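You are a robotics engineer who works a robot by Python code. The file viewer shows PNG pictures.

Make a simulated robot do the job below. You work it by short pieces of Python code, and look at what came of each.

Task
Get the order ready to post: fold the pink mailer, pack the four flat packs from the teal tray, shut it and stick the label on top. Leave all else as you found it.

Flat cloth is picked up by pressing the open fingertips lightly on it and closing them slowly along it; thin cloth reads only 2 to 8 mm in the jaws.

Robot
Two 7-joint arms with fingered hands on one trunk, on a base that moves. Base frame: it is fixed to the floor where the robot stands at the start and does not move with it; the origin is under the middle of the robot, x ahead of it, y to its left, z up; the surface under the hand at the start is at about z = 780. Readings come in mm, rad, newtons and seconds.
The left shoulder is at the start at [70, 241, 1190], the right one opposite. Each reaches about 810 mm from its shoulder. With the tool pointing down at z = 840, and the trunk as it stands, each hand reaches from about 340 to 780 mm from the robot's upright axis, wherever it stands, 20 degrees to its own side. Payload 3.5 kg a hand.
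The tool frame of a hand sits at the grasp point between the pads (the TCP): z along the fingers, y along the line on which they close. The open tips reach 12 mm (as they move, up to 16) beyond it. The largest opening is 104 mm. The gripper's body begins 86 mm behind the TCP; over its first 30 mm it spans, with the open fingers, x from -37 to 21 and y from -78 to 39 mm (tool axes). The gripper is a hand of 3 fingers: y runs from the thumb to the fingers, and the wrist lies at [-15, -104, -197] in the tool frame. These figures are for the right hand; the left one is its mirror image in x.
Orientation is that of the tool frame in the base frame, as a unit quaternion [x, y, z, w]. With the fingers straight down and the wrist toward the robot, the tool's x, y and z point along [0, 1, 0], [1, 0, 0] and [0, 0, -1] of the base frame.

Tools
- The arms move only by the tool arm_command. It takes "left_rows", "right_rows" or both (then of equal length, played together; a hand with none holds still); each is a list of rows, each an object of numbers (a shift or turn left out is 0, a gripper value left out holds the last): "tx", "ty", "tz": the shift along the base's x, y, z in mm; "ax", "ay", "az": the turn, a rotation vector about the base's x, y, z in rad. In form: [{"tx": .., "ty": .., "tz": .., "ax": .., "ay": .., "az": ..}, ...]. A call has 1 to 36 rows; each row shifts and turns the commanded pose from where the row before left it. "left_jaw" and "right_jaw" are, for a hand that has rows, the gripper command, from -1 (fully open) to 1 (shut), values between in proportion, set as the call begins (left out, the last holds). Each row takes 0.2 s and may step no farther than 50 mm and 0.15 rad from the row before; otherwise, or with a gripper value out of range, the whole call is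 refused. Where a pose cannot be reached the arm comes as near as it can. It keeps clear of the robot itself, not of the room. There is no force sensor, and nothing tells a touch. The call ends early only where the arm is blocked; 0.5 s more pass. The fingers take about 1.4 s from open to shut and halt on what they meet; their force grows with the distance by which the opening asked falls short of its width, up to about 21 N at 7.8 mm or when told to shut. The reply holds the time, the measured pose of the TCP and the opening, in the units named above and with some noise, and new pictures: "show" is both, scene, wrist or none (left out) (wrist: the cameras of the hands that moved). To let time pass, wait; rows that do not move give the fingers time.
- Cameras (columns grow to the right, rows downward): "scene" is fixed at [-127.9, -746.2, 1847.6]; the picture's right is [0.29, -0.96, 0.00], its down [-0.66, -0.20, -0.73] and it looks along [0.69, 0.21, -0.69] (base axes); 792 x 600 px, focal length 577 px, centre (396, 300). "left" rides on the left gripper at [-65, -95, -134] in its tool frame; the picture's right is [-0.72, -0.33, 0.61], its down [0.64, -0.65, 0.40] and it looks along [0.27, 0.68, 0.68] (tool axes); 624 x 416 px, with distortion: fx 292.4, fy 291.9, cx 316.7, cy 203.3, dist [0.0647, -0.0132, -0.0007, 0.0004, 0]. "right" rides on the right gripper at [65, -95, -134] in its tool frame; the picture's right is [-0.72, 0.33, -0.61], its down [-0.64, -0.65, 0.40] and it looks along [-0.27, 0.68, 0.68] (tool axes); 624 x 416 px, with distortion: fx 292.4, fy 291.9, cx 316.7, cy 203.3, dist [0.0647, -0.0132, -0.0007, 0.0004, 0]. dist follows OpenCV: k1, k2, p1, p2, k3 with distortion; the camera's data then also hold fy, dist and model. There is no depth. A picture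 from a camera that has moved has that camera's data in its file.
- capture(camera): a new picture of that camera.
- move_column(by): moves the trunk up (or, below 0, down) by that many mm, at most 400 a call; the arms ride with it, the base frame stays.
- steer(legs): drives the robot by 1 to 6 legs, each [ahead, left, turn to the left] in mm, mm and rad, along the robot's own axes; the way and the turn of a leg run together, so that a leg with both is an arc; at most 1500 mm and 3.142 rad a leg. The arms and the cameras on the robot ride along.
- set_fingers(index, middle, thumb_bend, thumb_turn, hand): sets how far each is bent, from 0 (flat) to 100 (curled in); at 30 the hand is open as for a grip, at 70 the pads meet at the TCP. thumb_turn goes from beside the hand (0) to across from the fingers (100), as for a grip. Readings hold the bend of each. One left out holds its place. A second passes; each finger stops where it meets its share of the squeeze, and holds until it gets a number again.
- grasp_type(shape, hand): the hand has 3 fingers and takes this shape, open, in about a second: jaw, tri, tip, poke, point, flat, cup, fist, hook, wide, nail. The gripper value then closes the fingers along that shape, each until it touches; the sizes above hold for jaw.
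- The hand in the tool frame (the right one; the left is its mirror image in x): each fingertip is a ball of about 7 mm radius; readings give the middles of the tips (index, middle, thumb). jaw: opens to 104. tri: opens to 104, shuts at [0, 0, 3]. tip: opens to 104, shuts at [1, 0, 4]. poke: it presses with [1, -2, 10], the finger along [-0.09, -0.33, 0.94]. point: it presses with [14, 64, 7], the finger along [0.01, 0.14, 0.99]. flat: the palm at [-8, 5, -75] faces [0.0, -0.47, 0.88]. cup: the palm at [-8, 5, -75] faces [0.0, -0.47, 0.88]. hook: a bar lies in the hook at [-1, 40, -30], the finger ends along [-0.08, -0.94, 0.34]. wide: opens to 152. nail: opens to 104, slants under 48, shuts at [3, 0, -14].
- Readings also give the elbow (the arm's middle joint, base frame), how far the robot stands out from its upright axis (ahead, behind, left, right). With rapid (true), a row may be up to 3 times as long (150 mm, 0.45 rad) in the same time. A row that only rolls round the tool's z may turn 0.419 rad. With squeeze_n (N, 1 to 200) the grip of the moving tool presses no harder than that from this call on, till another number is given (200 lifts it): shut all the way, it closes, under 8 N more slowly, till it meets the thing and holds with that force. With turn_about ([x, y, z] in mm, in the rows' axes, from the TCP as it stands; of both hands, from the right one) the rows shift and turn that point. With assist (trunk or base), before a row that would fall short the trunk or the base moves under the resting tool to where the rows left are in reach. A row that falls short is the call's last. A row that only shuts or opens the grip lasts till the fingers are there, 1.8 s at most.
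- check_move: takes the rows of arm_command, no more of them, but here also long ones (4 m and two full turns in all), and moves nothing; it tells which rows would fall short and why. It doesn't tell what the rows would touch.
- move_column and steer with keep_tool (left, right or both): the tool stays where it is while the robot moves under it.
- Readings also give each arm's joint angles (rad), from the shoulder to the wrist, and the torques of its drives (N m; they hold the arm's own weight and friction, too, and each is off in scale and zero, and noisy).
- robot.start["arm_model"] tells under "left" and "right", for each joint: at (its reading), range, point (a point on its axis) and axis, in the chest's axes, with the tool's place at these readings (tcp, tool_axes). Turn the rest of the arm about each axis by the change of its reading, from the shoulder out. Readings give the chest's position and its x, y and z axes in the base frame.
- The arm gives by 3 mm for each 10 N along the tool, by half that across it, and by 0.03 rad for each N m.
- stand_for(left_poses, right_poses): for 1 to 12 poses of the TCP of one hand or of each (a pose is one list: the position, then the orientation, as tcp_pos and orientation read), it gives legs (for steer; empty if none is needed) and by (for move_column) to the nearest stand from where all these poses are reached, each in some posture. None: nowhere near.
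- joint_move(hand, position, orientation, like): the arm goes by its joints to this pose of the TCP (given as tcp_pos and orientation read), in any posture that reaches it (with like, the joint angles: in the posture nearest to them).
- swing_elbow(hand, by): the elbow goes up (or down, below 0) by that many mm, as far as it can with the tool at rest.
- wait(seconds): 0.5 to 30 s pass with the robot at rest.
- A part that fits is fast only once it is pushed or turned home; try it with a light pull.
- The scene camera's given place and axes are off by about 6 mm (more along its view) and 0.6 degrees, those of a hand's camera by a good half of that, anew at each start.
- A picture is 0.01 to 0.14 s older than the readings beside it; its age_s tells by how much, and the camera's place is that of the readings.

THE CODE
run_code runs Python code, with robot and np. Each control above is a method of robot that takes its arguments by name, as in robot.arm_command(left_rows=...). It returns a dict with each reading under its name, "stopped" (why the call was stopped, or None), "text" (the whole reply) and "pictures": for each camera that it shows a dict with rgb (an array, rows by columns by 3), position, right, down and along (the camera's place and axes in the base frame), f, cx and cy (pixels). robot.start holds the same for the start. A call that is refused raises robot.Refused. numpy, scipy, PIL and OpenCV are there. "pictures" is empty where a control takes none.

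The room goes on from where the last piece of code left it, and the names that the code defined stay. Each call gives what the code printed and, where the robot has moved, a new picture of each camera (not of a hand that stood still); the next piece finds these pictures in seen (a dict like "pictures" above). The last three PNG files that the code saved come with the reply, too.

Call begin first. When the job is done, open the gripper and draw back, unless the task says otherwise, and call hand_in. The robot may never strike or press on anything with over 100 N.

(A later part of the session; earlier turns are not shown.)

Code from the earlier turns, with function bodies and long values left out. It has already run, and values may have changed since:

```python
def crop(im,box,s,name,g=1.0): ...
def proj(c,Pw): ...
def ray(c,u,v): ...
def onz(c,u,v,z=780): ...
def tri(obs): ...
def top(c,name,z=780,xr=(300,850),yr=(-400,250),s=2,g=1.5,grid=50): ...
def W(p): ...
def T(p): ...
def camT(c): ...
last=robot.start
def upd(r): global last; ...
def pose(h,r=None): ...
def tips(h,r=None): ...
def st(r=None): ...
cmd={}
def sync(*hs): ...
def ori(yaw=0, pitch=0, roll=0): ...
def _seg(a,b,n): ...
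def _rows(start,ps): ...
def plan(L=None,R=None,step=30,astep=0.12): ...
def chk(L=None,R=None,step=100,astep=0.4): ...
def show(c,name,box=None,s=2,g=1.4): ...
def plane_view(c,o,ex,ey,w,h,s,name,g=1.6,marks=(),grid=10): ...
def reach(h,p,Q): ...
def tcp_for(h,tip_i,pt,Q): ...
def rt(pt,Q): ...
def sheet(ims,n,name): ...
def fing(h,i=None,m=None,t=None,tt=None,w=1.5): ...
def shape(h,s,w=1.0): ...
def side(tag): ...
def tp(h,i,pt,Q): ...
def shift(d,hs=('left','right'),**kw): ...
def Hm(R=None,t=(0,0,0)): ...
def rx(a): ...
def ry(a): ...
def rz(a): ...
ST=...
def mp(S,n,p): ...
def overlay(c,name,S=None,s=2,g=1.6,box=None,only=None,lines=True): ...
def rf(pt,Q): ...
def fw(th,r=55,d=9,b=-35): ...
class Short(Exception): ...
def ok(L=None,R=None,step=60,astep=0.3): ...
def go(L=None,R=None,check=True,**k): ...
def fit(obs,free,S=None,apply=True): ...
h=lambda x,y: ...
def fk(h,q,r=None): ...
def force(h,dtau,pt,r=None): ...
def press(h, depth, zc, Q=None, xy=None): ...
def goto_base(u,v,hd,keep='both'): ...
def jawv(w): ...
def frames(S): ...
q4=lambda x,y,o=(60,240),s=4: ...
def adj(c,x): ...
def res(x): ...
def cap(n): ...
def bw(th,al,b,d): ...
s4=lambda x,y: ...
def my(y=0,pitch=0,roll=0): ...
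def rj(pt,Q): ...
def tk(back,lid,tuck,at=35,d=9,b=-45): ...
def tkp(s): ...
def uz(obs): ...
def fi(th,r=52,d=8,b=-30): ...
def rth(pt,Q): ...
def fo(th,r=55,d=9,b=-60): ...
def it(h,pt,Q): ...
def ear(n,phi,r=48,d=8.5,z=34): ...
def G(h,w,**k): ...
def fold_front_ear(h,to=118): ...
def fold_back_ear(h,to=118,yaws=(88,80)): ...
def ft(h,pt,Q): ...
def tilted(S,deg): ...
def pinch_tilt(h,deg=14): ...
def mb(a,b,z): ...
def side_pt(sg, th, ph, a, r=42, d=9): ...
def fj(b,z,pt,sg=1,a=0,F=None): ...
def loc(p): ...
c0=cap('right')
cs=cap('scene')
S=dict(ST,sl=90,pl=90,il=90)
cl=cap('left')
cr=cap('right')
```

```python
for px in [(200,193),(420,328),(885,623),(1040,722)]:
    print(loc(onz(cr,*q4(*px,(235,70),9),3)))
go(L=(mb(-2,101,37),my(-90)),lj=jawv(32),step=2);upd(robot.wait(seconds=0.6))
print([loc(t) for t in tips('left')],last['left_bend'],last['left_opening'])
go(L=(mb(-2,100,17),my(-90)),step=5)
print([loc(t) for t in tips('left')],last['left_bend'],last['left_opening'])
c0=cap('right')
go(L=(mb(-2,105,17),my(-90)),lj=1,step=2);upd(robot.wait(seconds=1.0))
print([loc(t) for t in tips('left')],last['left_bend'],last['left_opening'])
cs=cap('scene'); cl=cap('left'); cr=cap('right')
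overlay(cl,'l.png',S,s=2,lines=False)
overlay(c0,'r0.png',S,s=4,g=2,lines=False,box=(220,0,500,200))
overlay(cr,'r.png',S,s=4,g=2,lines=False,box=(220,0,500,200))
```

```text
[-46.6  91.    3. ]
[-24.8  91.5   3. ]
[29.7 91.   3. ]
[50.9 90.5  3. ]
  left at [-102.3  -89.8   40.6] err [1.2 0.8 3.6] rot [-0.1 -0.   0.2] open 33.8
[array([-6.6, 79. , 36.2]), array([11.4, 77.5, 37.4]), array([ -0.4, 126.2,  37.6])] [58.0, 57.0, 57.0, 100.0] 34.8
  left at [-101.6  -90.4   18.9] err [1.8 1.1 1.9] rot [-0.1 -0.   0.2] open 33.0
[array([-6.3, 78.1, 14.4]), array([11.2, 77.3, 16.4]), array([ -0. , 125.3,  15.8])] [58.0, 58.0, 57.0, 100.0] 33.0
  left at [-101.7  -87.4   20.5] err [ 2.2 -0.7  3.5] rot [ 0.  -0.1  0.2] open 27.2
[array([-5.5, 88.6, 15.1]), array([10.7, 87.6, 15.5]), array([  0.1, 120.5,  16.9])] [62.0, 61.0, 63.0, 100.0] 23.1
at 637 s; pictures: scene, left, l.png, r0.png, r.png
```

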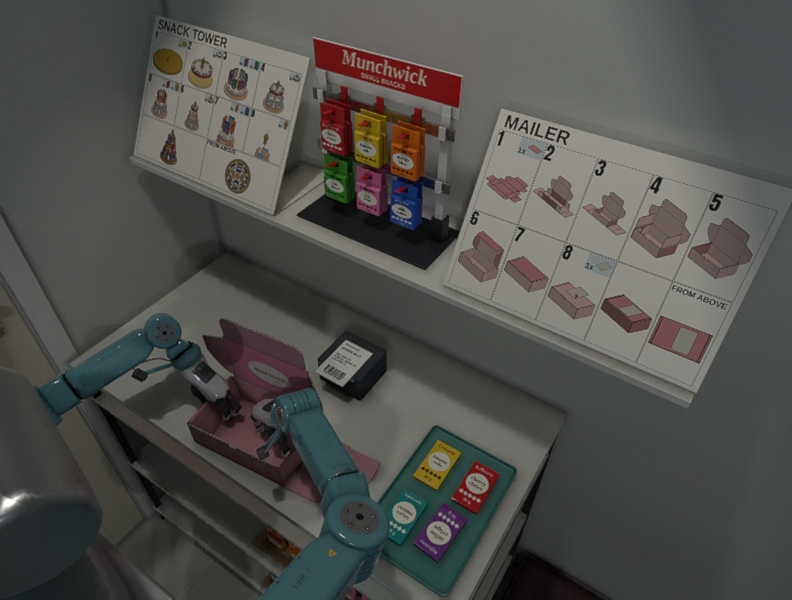

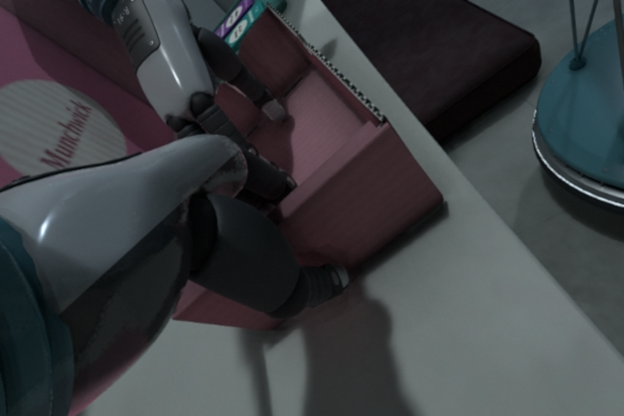

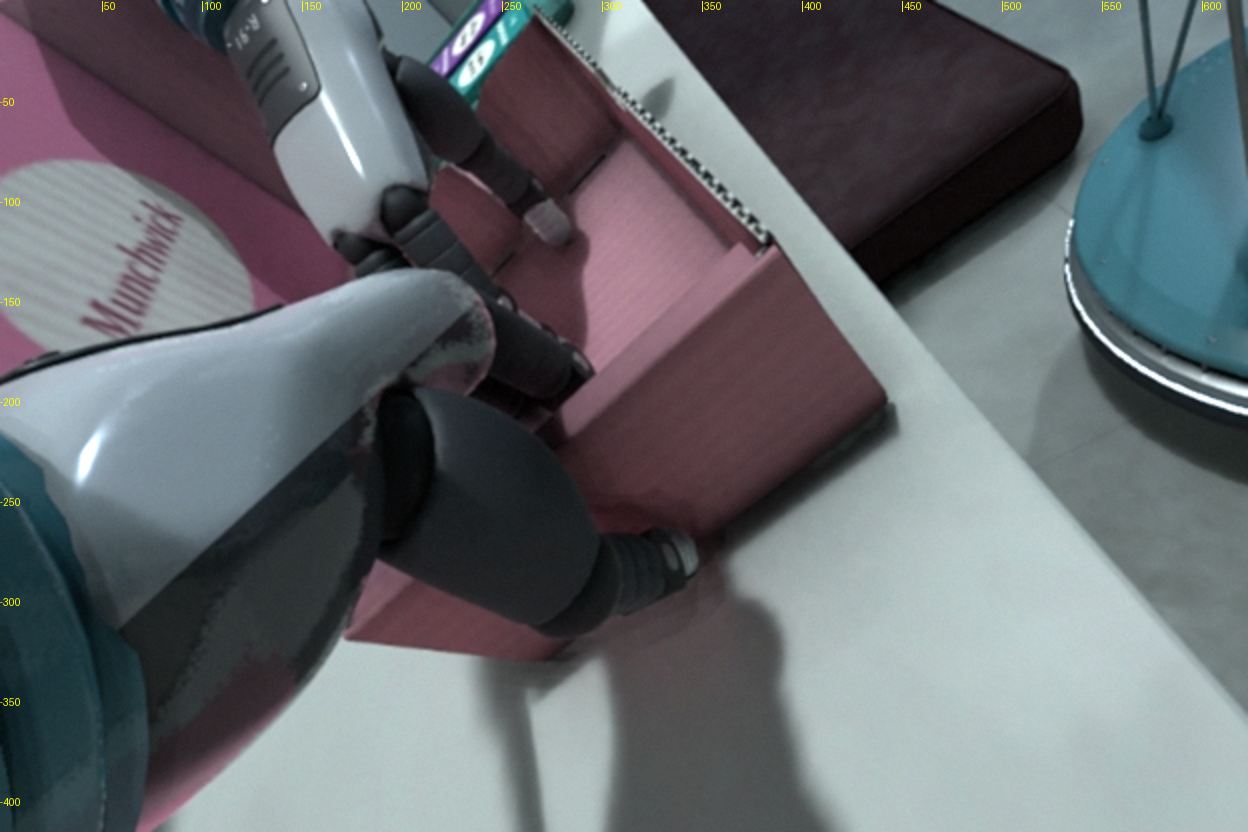

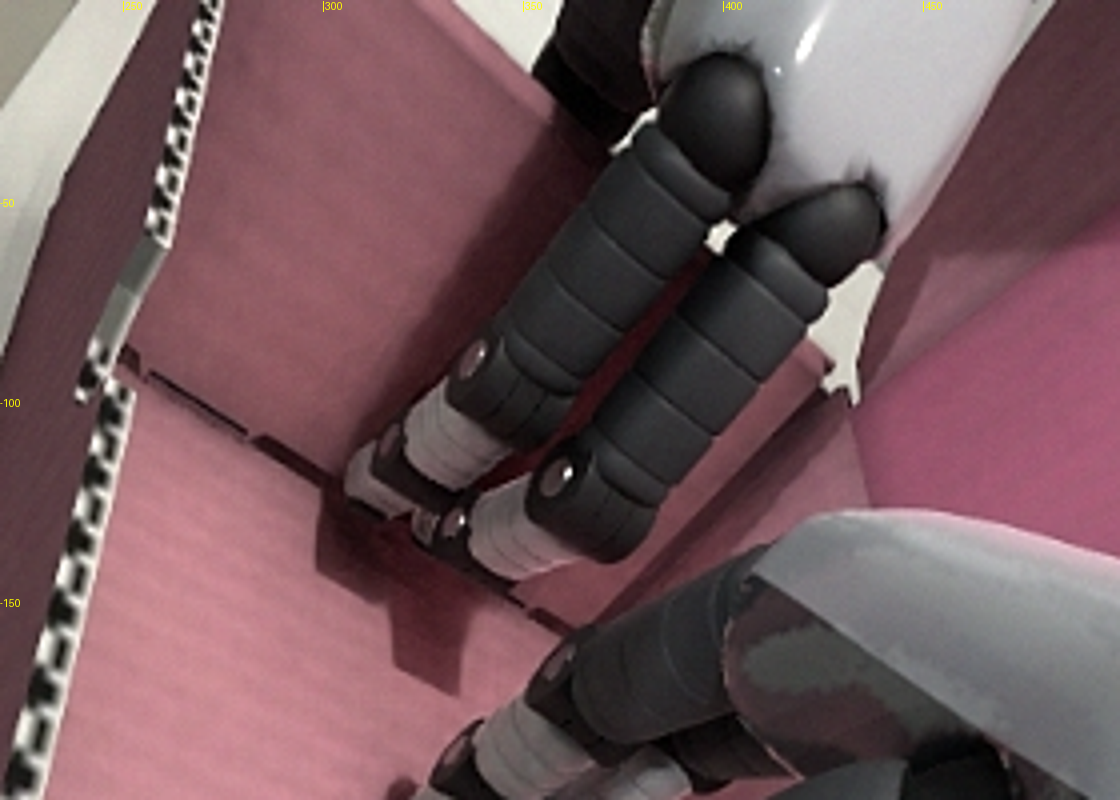

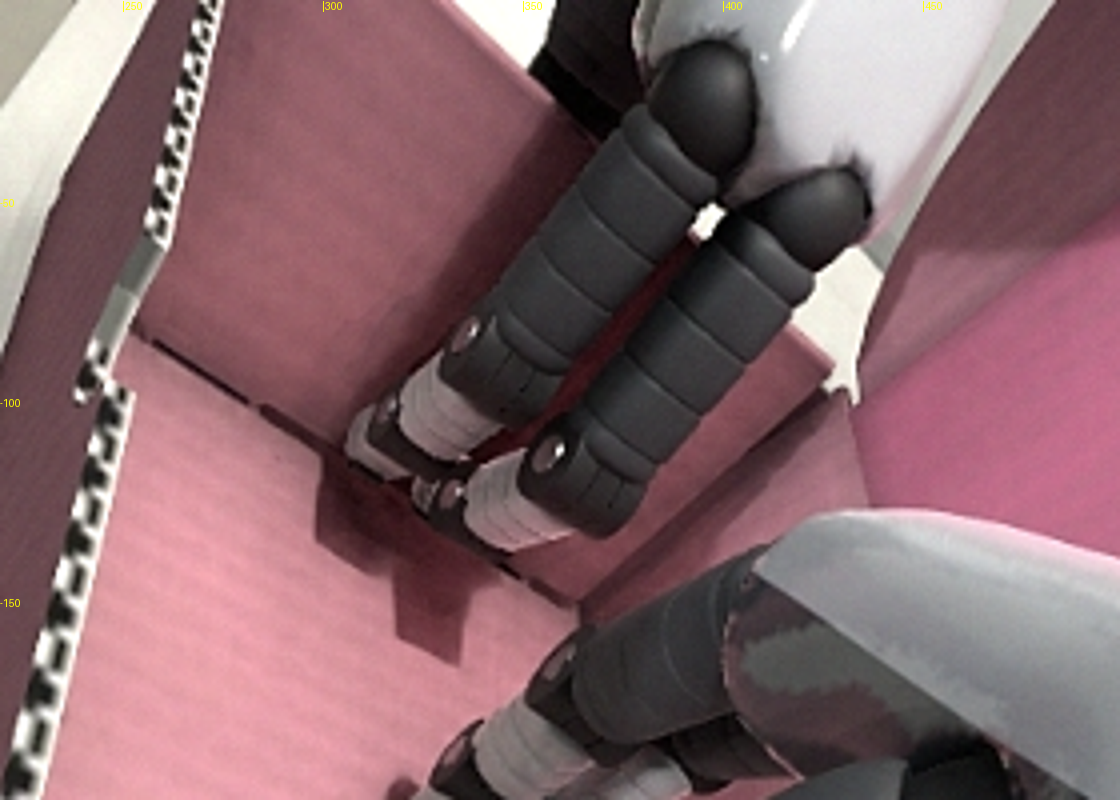

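```python
for k in range(3):
    upd(robot.wait(seconds=1.0));print([loc(t) for t in tips('left')],last['left_bend'],last['left_opening'])
go(L=(mb(-2,108,17),my(-90)),step=1.5)
for k in range(2):
    upd(robot.wait(seconds=1.0));print([loc(t) for t in tips('left')],last['left_bend'],last['left_opening'])
cl=cap('left'); cr=cap('right')
overlay(cr,'r.png',S,s=4,g=2,lines=False,box=(220,0,500,200))
```

```text
[array([-5. , 89. , 16.8]), array([11.5, 88.2, 17.2]), array([  0.3, 117.5,  18.3])] [63.0, 62.0, 64.0, 100.0] 21.7
[array([-5.4, 91.2, 16. ]), array([11.8, 89.6, 16.3]), array([  0.3, 117.6,  18.3])] [63.0, 62.0, 64.0, 100.0] 21.1
[array([-5.8, 92.5, 14.4]), array([11.3, 90.9, 14.7]), array([  0.1, 119.2,  16. ])] [63.0, 62.0, 65.0, 100.0] 21.0
  left at [-102.6  -80.9   16.1] err [ 1.7  2.8 -0.9] rot [ 0.1 -0.1  0.3] open 19.3
[array([-5.5, 95.7, 15.3]), array([10.3, 95.4, 14.8]), array([  0.5, 119.7,  16.5])] [66.0, 64.0, 67.0, 100.0] 16.8
[array([-5.9, 98.6, 16. ]), array([10.9, 97.9, 14.7]), array([  1.1, 117.9,  16.4])] [68.0, 65.0, 68.0, 100.0] 12.7
at 643 s; pictures: scene, left, r.png
```

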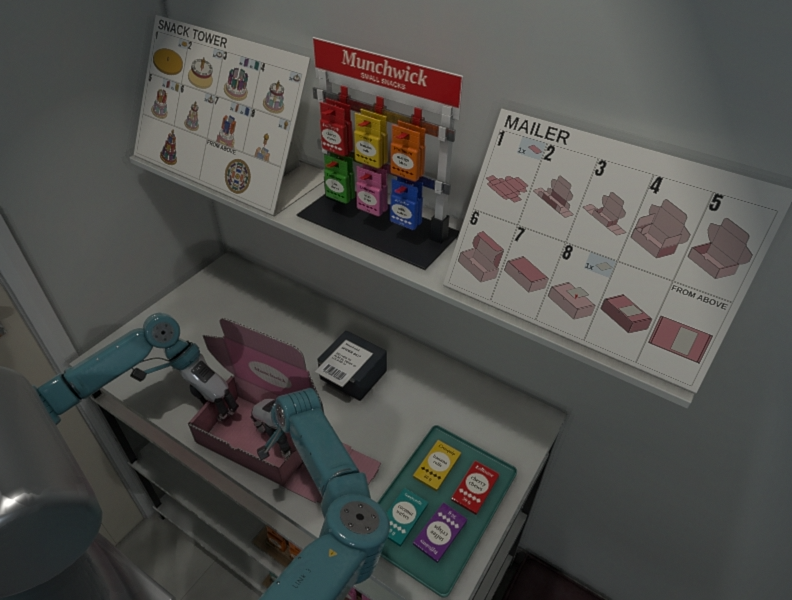

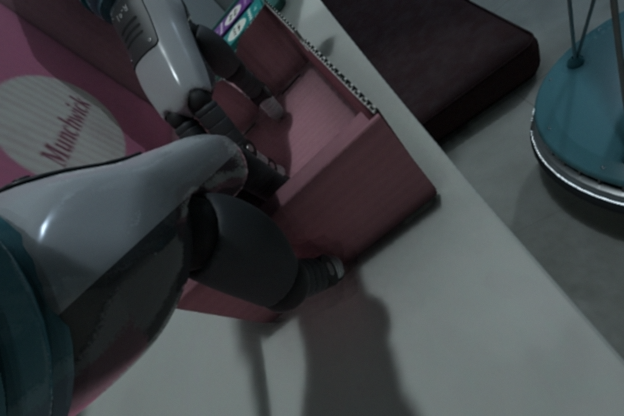

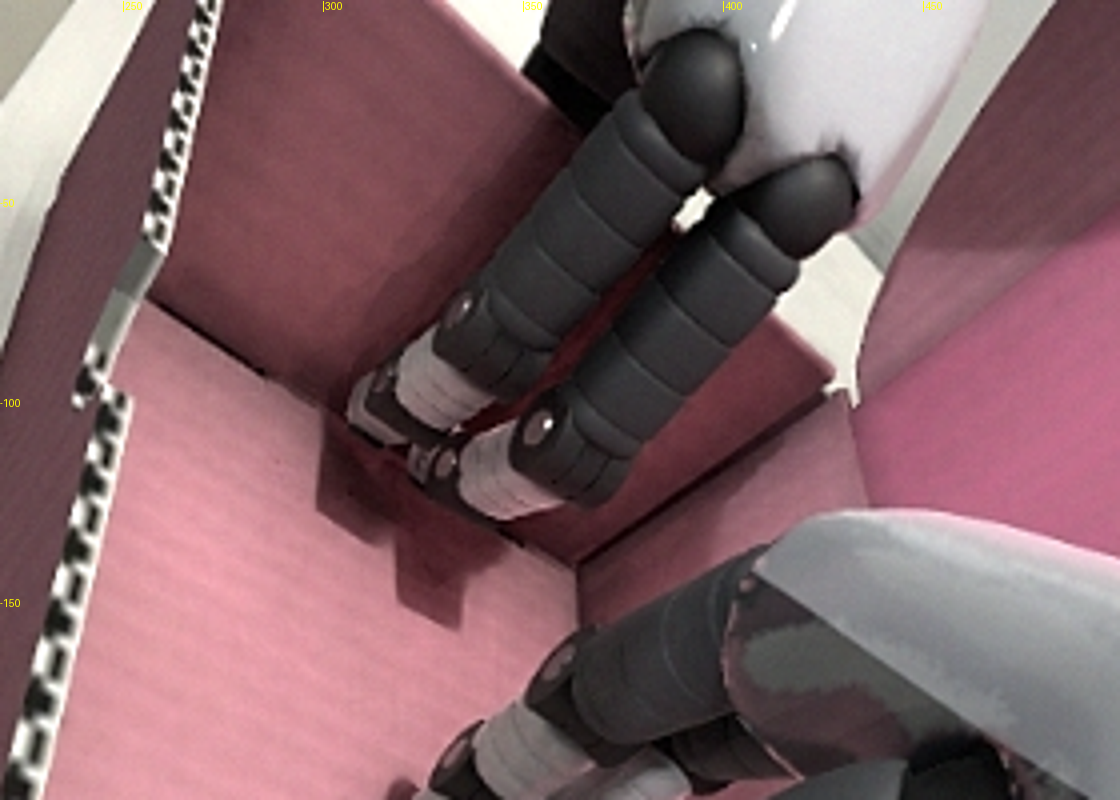

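```python
for k in range(3):
    upd(robot.wait(seconds=1.5));print([loc(t) for t in tips('left')],last['left_bend'],last['left_opening'])
c0=cap('right')
go(L=(mb(-2,107.5,17),my(-90)),lj=jawv(45),step=1.5);upd(robot.wait(seconds=1.5))
c1=cap('right')
go(L=(mb(-2,107.5,115),my(-90)),step=15)
cl=cap('left'); cr=cap('right');cs=cap('scene')
overlay(c1,'r0.png',S,s=4,g=2,lines=False,box=(220,0,500,200))
overlay(cr,'r.png',S,s=4,g=2,lines=False,box=(220,0,500,200))
overlay(cs,'s.png',S,s=4,box=(120,300,420,540))
```

```text
[array([-6.6, 99.6, 14.6]), array([12.4, 98.8, 14.8]), array([  1.3, 117.6,  16.5])] [68.0, 66.0, 68.0, 100.0] 12.3
[array([-6.5, 99.5, 14.6]), array([11.2, 98.5, 16.5]), array([  1.4, 117.5,  16.5])] [68.0, 67.0, 68.0, 100.0] 12.2
[array([-6.5, 99.3, 14.6]), array([11.2, 98.3, 16.5]), array([ -0.5, 119.1,  17. ])] [68.0, 67.0, 68.0, 100.0] 12.7
  left at [-101.5  -84.4   18.1] err [ 2.7 -0.3  1.1] rot [ 0.  -0.1  0.2] open 43.1
  left at [-102.5  -83.1  117.4] err [1.7 1.  2.4] rot [ 0.  -0.1  0.2] open 43.1
at 652 s; pictures: scene, left, r0.png, r.png, s.png
```

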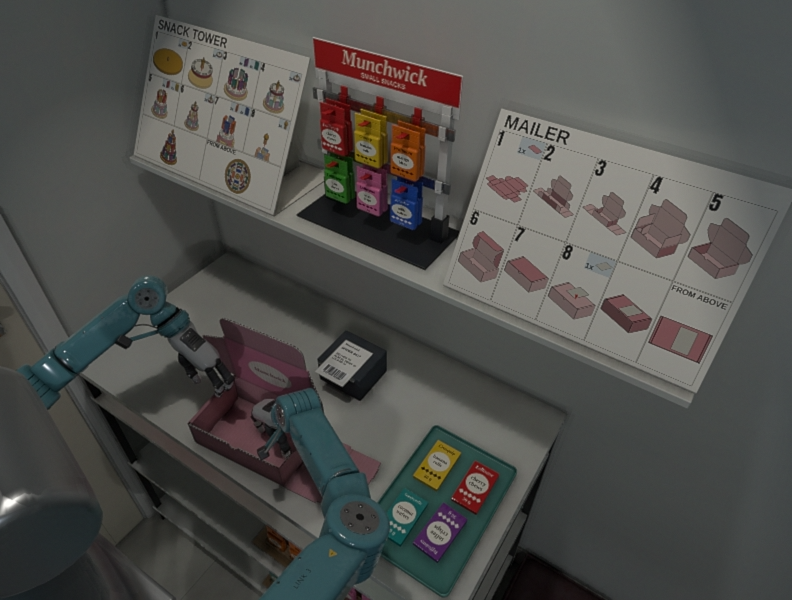

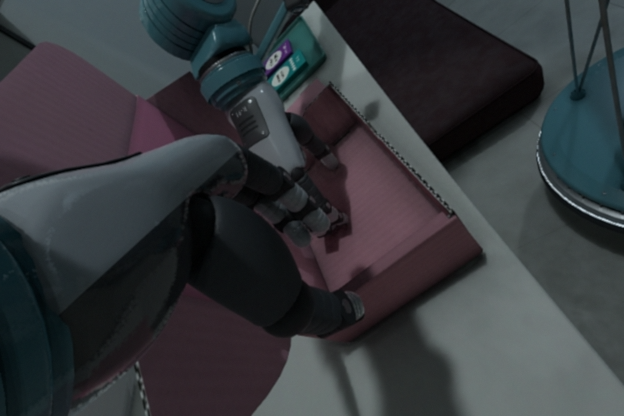

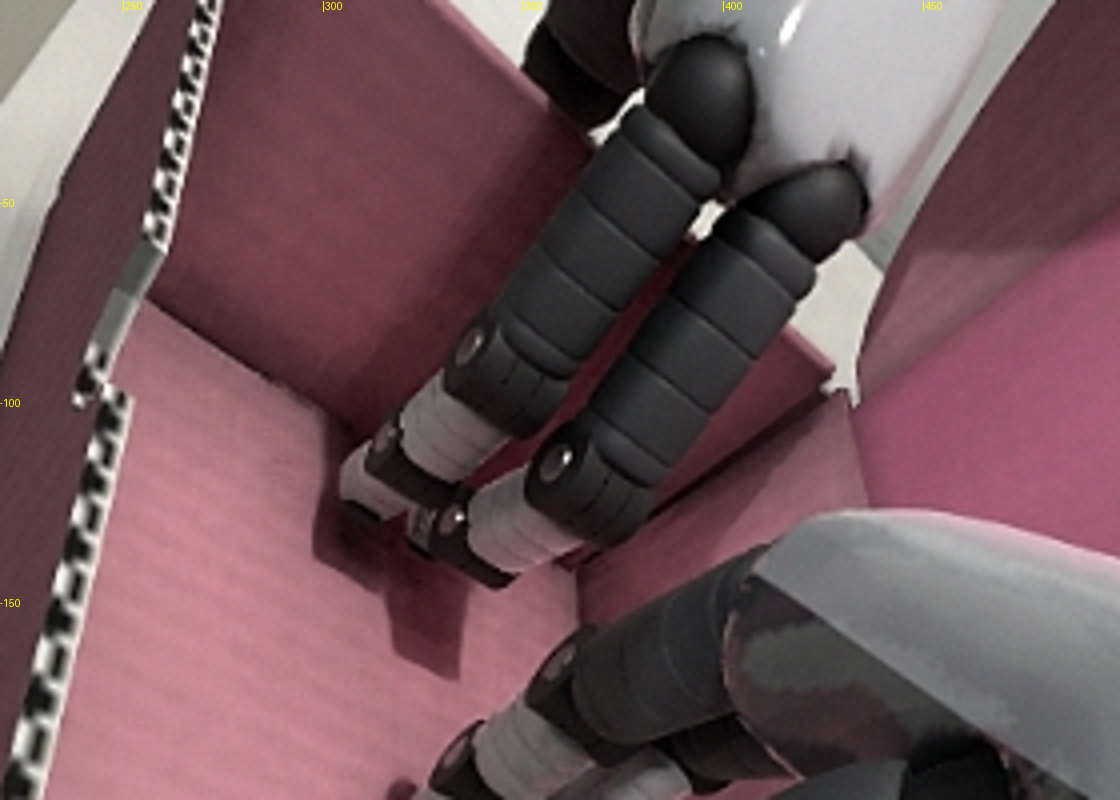

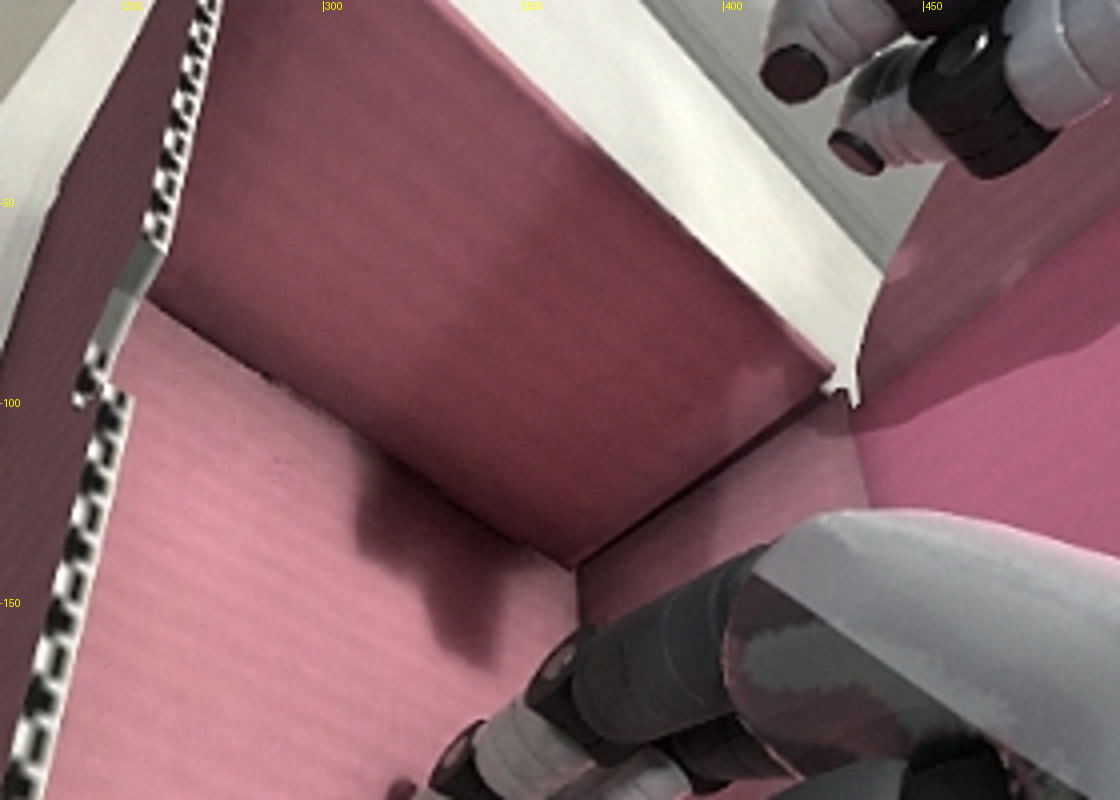

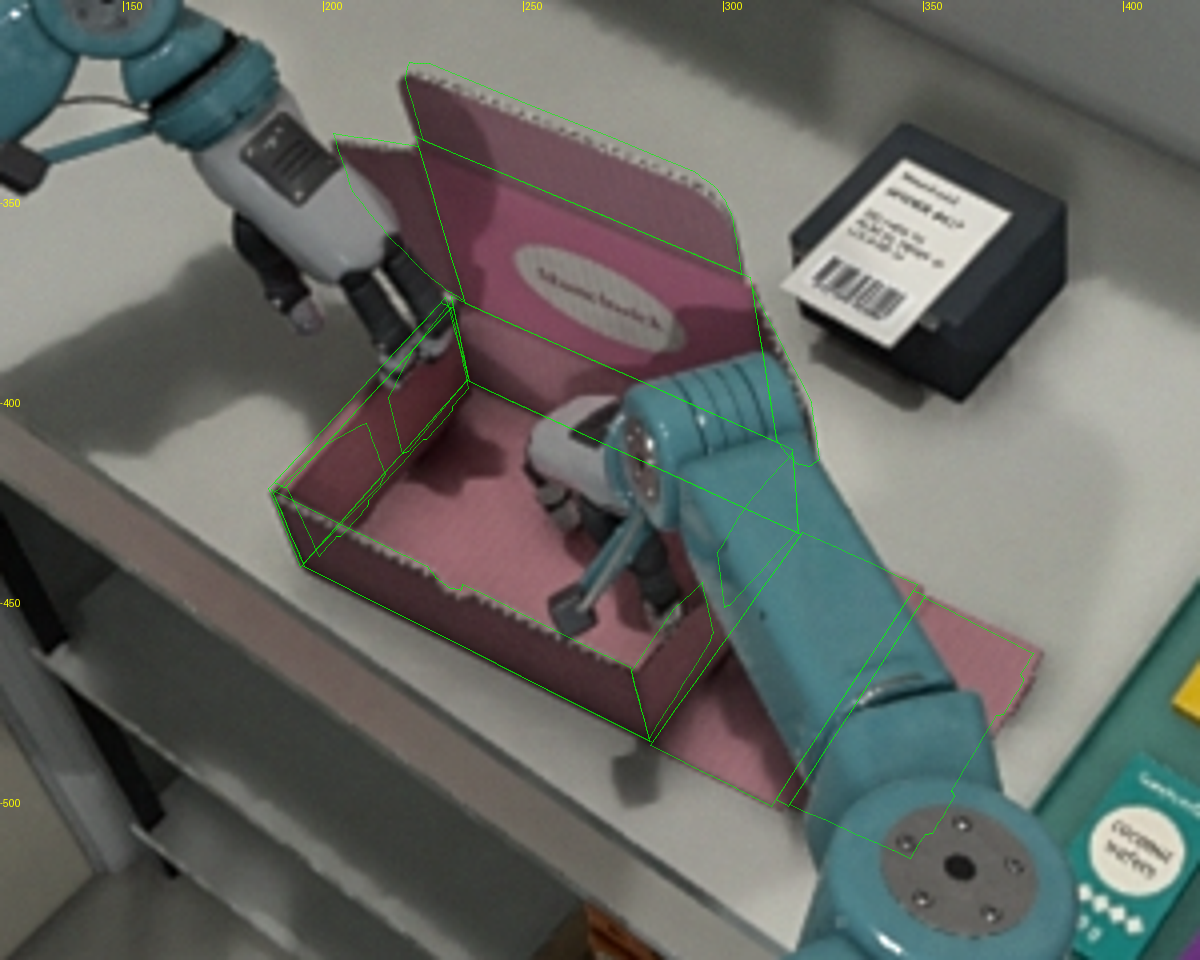

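```python
ST.update(sl=90,pl=90,il=90,back=88.5,lid=5)
go(R=(cmd['right'][0]+[0,0,115],None),step=20);sync('right')
go(R=[(mb(-50,-90,150),my(50)),(mb(-100,-190,170),my(5,pitch=15))],step=25)
shape('right','flat',1.0);sync('right')
go(L=(mb(-5,-20,115),my(-72)),lj=jawv(85),step=25);upd(robot.wait(seconds=1))
press('left',8,13)
st()
cs=cap('scene'); cl=cap('left'); cr=cap('right')
overlay(cs,'s.png',ST,s=4,box=(120,300,420,540))
overlay(cl,'l.png',ST,s=2)
overlay(cr,'r.png',ST,s=2)
```

```text
right at [ -86.9 -226.   122.3] err [ 0.4 -0.   0.1] rot [-0.2  0.1 -0.2] open 67.9
  right at [-168.4 -391.1  169.9] err [ 1.7 -0.8 -0.1] rot [ 0.2 -0.3 -0. ] open 67.9
  left at [ -93.7 -210.3  115.5] err [-0.   0.9  0.5] rot [-0.3 -0.1  0.1] open 87.7
 press left [ -93.  -212.5   13.7] give [ 0.2 -1.   8.7] F [  3.6  -3.7 -20.6] [39.0, 38.0, 37.0, 98.0]
t 665.6 stopped None robot [-613.5 -328.9] -15.6 chest [-552.1 -329.   369.5]
left [ -93.  -212.5   13.7] y [0.41, -0.91, 0.01] z [0.01, -0.01, -1.0] jaw open 84.1 elb [-355.9   39.4  157.5] q [0.79, 0.49, -0.66, 1.64, 1.06, -1.26, -0.52]
   tips [[-79.1, -258.4, 9.9], [-62.5, -251.9, 11.1], [-114.7, -165.7, 10.3]] bend [39.0, 38.0, 37.0, 98.0]
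right [-169.  -390.7  170.8] y [0.95, 0.19, 0.26] z [0.26, 0.05, -0.97] flat open 0.4 elb [-271.5 -706.2  298. ] q [1.48, 0.57, -1.47, 2.43, 0.47, -1.71, 1.5]
   tips [[-88.3, -363.0, 215.5], [-72.0, -383.0, 216.4], [-136.6, -343.2, 230.6]] bend [1.0, 0.0, 70.0, 0.0]
at 666 s; pictures: scene, right, left, s.png, l.png, r.png
```

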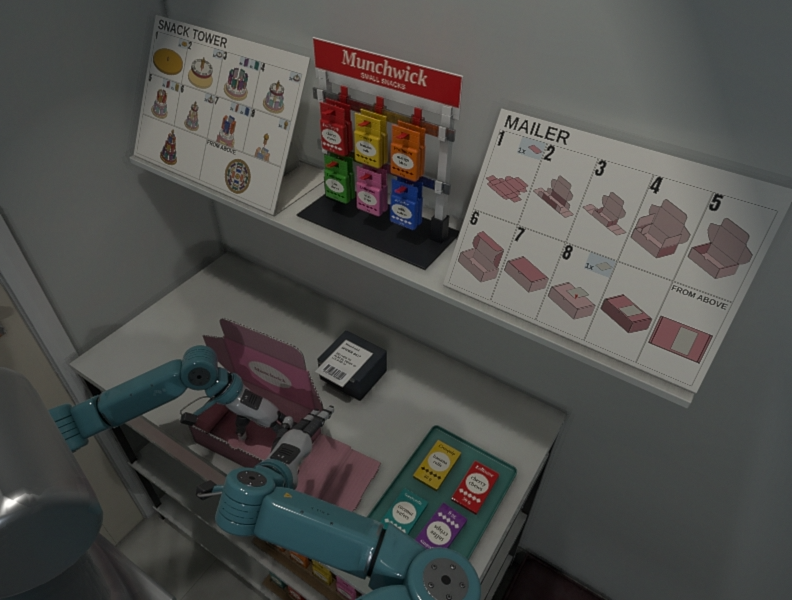

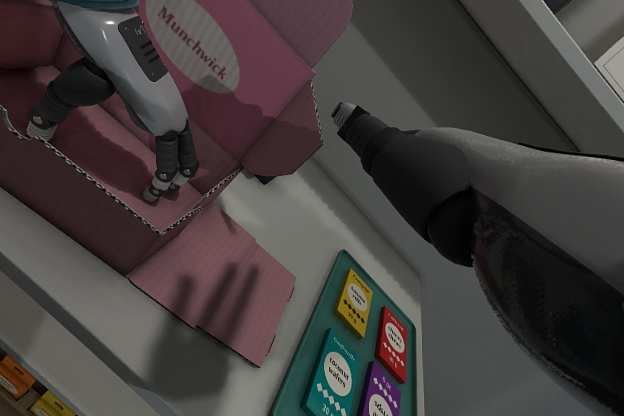

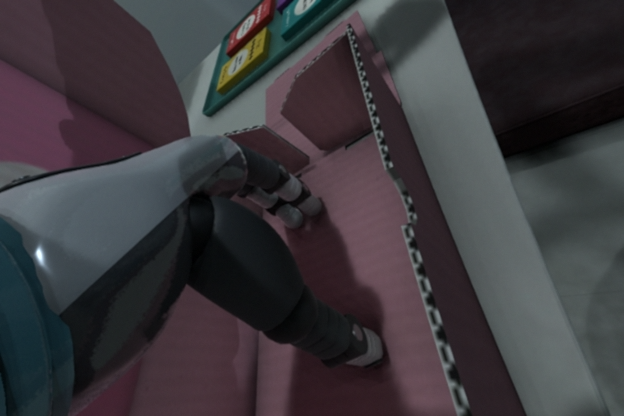

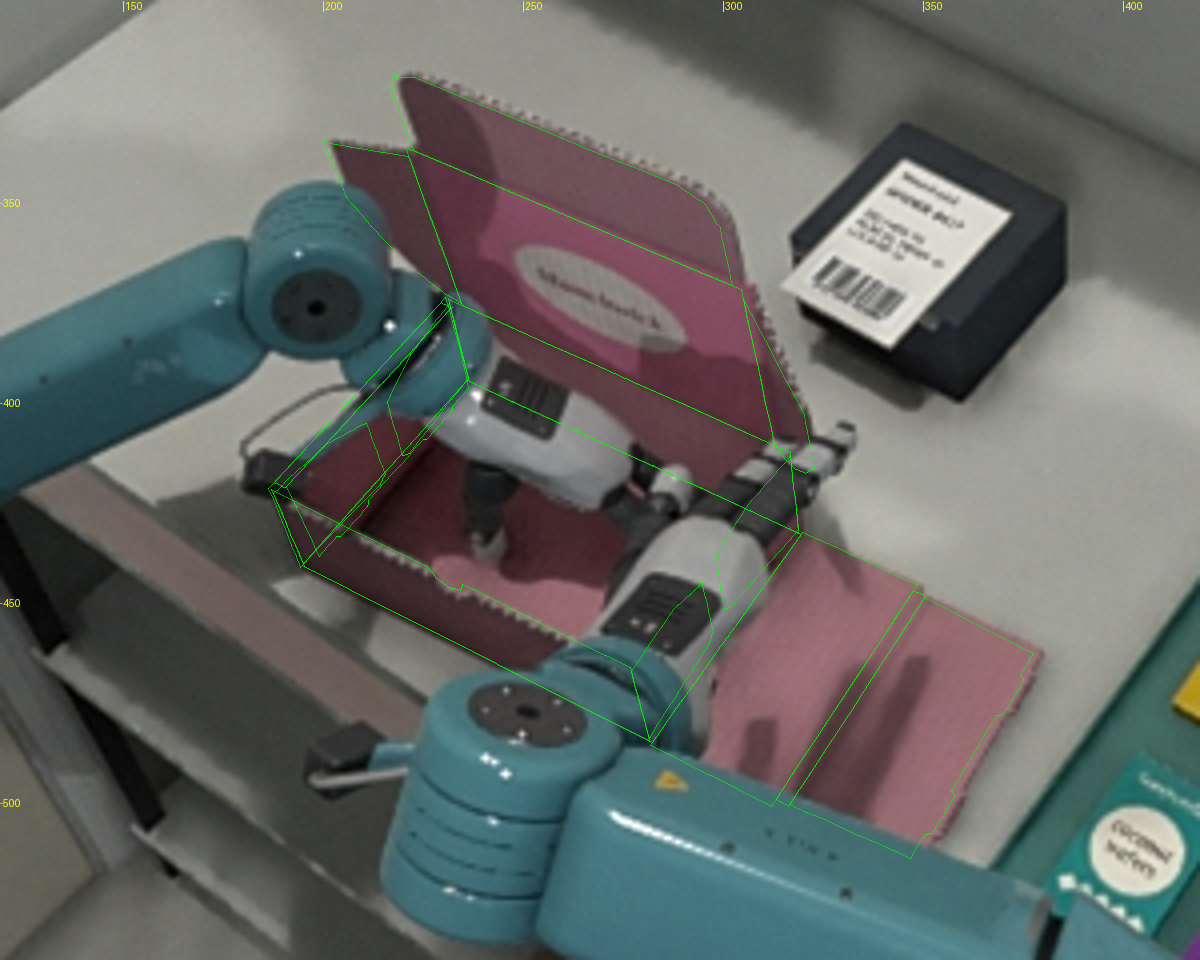

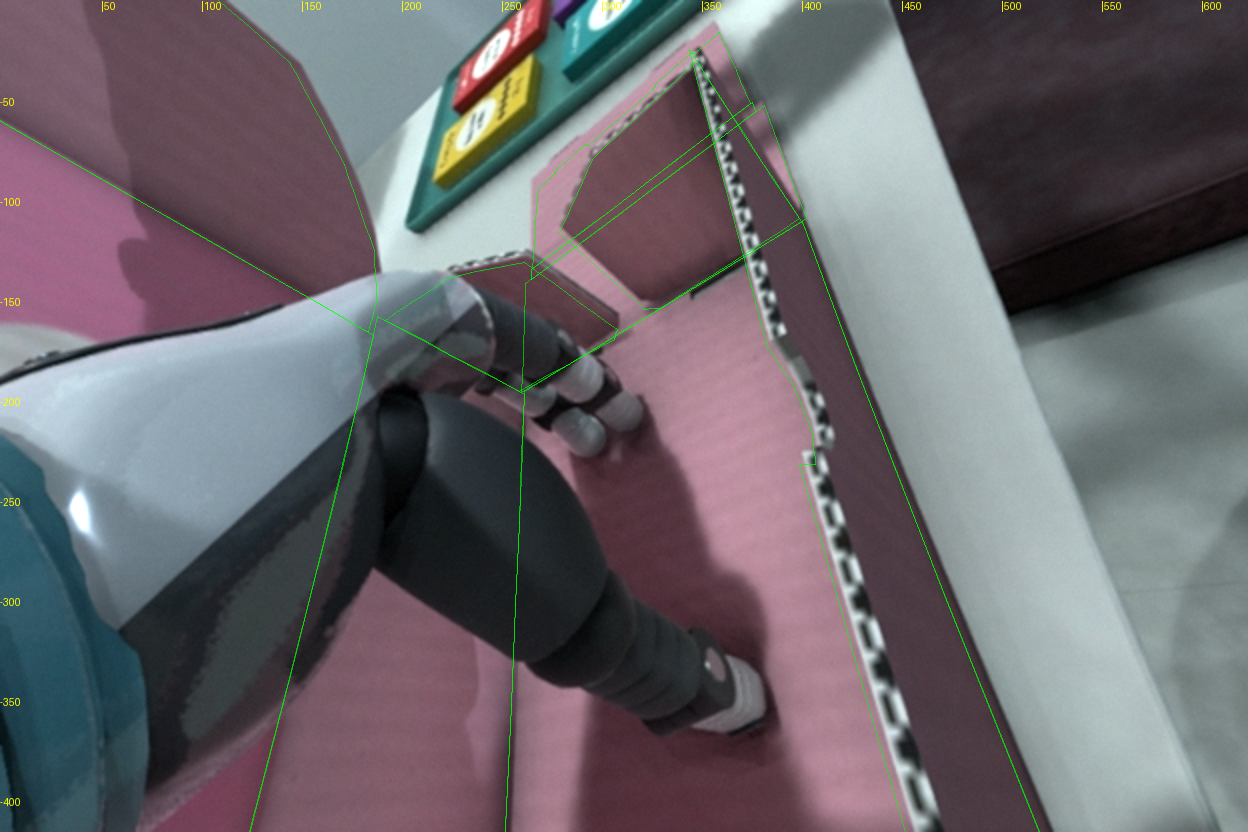

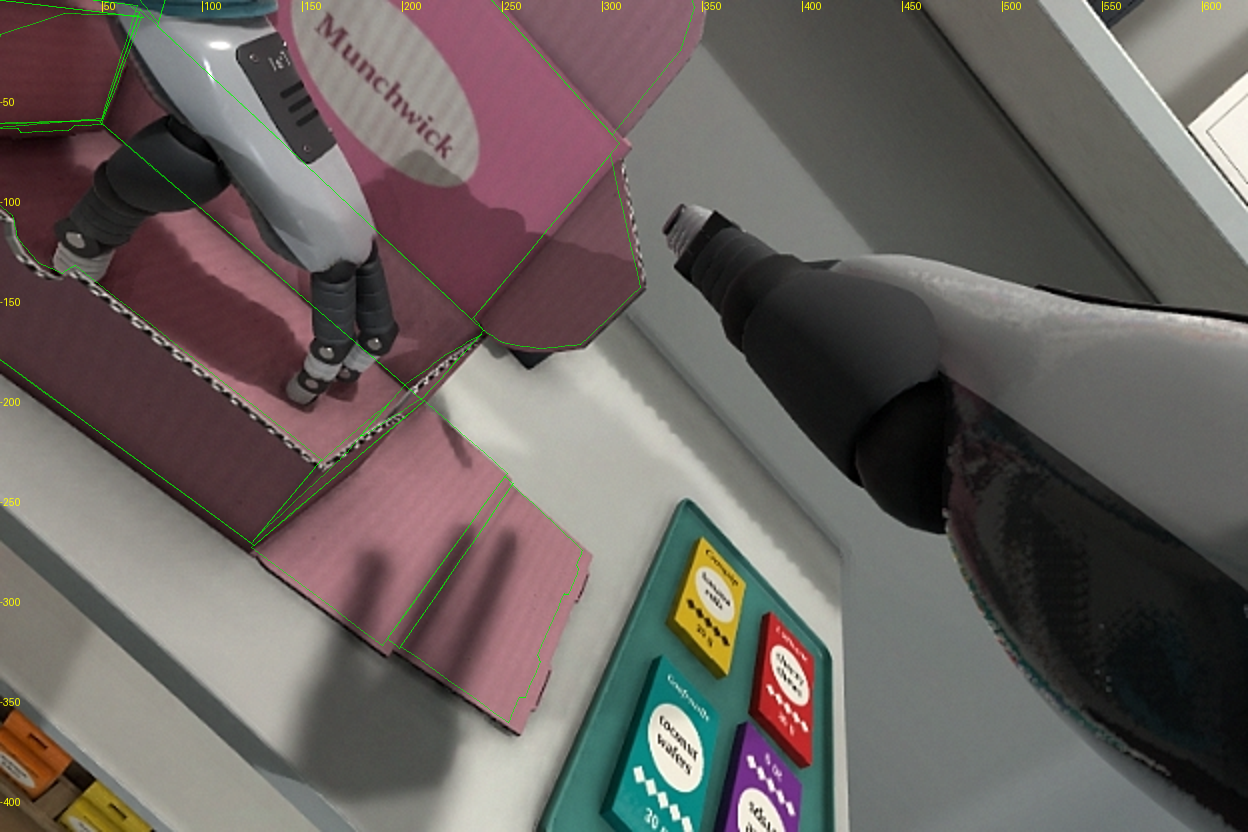

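```python
Qf=my(0,pitch=12)
def flp(back,lid,fr,x=72,y=-49,d=8.5): return mp(dict(ST,back=back,lid=lid,fr=fr),'fr',(x,y,d))
pts=[flp(88.5,5,32,d=30),flp(88.5,5,32),flp(86,-3,20),flp(83,-10,0),flp(82,-14,-22)]
wp=[ft('right',p,Qf) for p in pts]
for p,w in zip(pts,wp): print(loc(p),reach('right',*w))
go(R=[ft('right',pts[0]+[-10,0,30],Qf),wp[0]],step=20)
go(R=wp[1:],step=8);upd(robot.wait(seconds=3))
cs=cap('scene'); cl=cap('left'); cr=cap('right')
S=dict(ST,back=82,lid=-14,fr=-22)
overlay(cs,'s.png',S,s=4,box=(120,280,420,520))
overlay(cl,'l.png',S,s=1.5)
overlay(cr,'r.png',S,s=2)
```

```text
[  15.7 -127.7  141.2] (335, array([-301.7, -346.2,  270.4]))
[  33.9 -139.1  142.3] (342, array([-282.4, -355.6,  271.6]))
[  58.7 -145.1  146.8] (358, array([-257.1, -359.1,  276. ]))
[  91.1 -151.   143.3] (383, array([-224.2, -361.4,  272.5]))
[ 116.1 -150.6  134.6] (407, array([-199.4, -358.4,  263.9]))
  right at [-163.  -315.6  100.5] err [-1.6  0.5  1.1] rot [0.1 0.  0.1] open 0.4
  right at [ -60.  -327.9   93.3] err [-0.9  0.5  0.5] rot [ 0.3 -0.2 -0. ] open 0.4
at 675 s; pictures: scene, right, s.png, l.png, r.png
```

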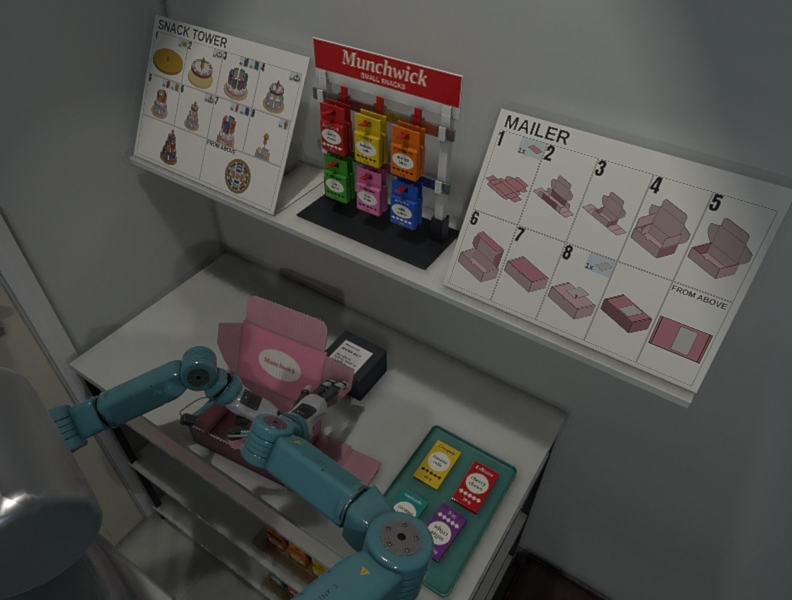

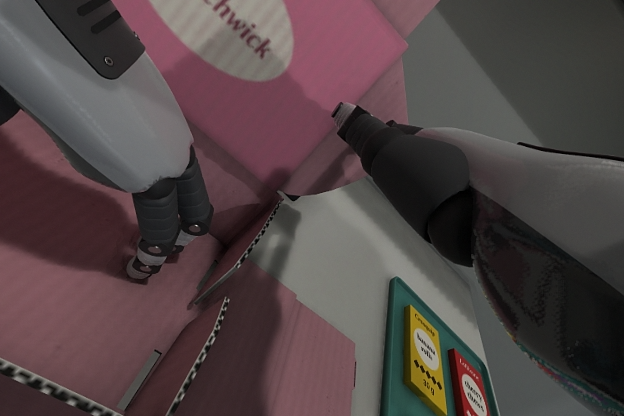

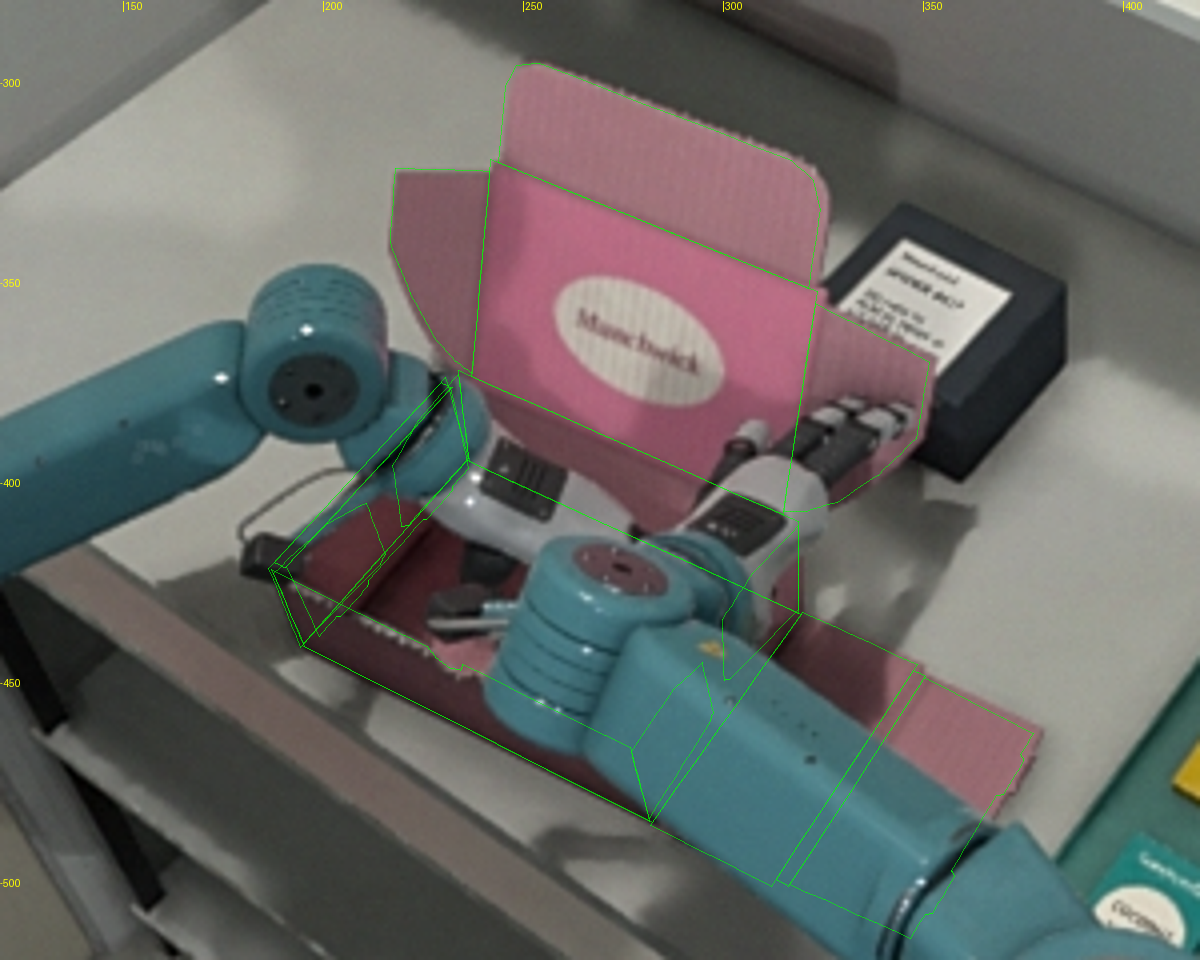

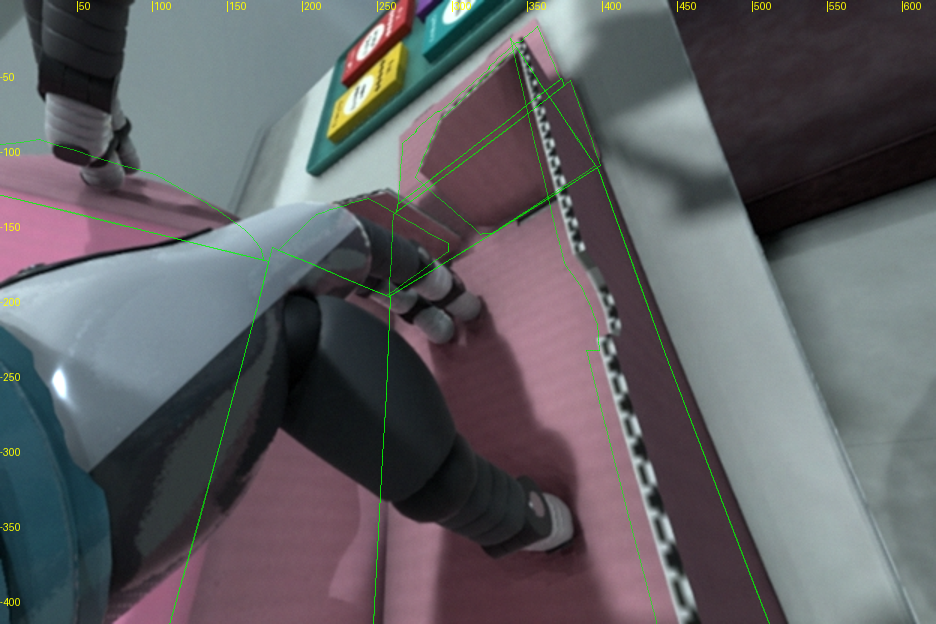

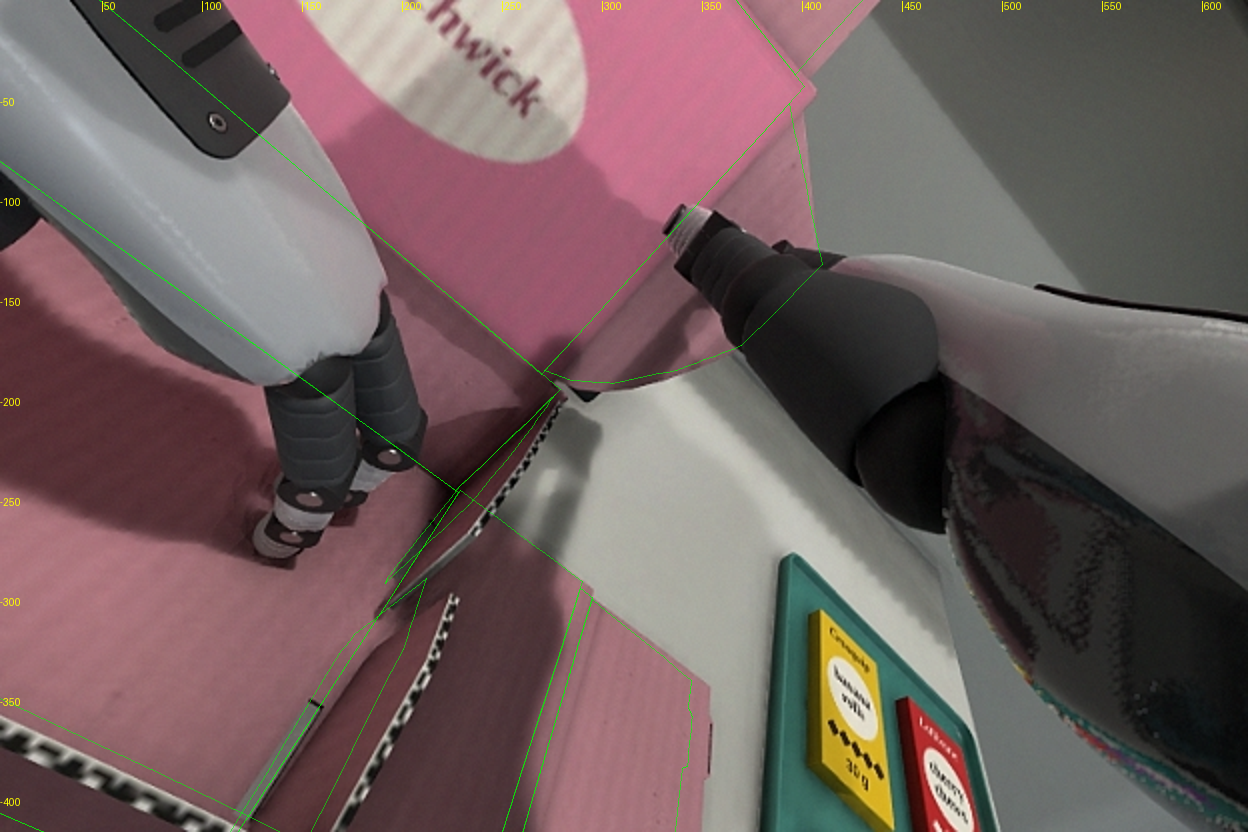

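```python
pts=[flp(84,-10,-12,x=105,y=-40),flp(82,-24,-15,x=105,y=-40),flp(82,-34,-15,x=105,y=-40)]
go(R=[ft('right',p,Qf) for p in pts],step=8);upd(robot.wait(seconds=4))
go(R=ft('right',mb(20,-190,170),Qf),step=20)
cs=cap('scene'); cl=cap('left'); cr=cap('right')
S=dict(ST,back=88,lid=-12,fr=-2)
overlay(cs,'s.png',S,s=4,box=(120,280,420,520))
overlay(cr,'r.png',S,s=2)
```

```text
right at [ -27.3 -317.5  106.7] err [-2.3 -0.7  0.1] rot [ 0.1 -0.2 -0.1] open 95.9
  right at [-150.3 -376.7  128.9] err [0.2 1.  0.7] rot [ 0.  -0.  -0.1] open 0.0
at 684 s; pictures: scene, right, s.png, r.png
```

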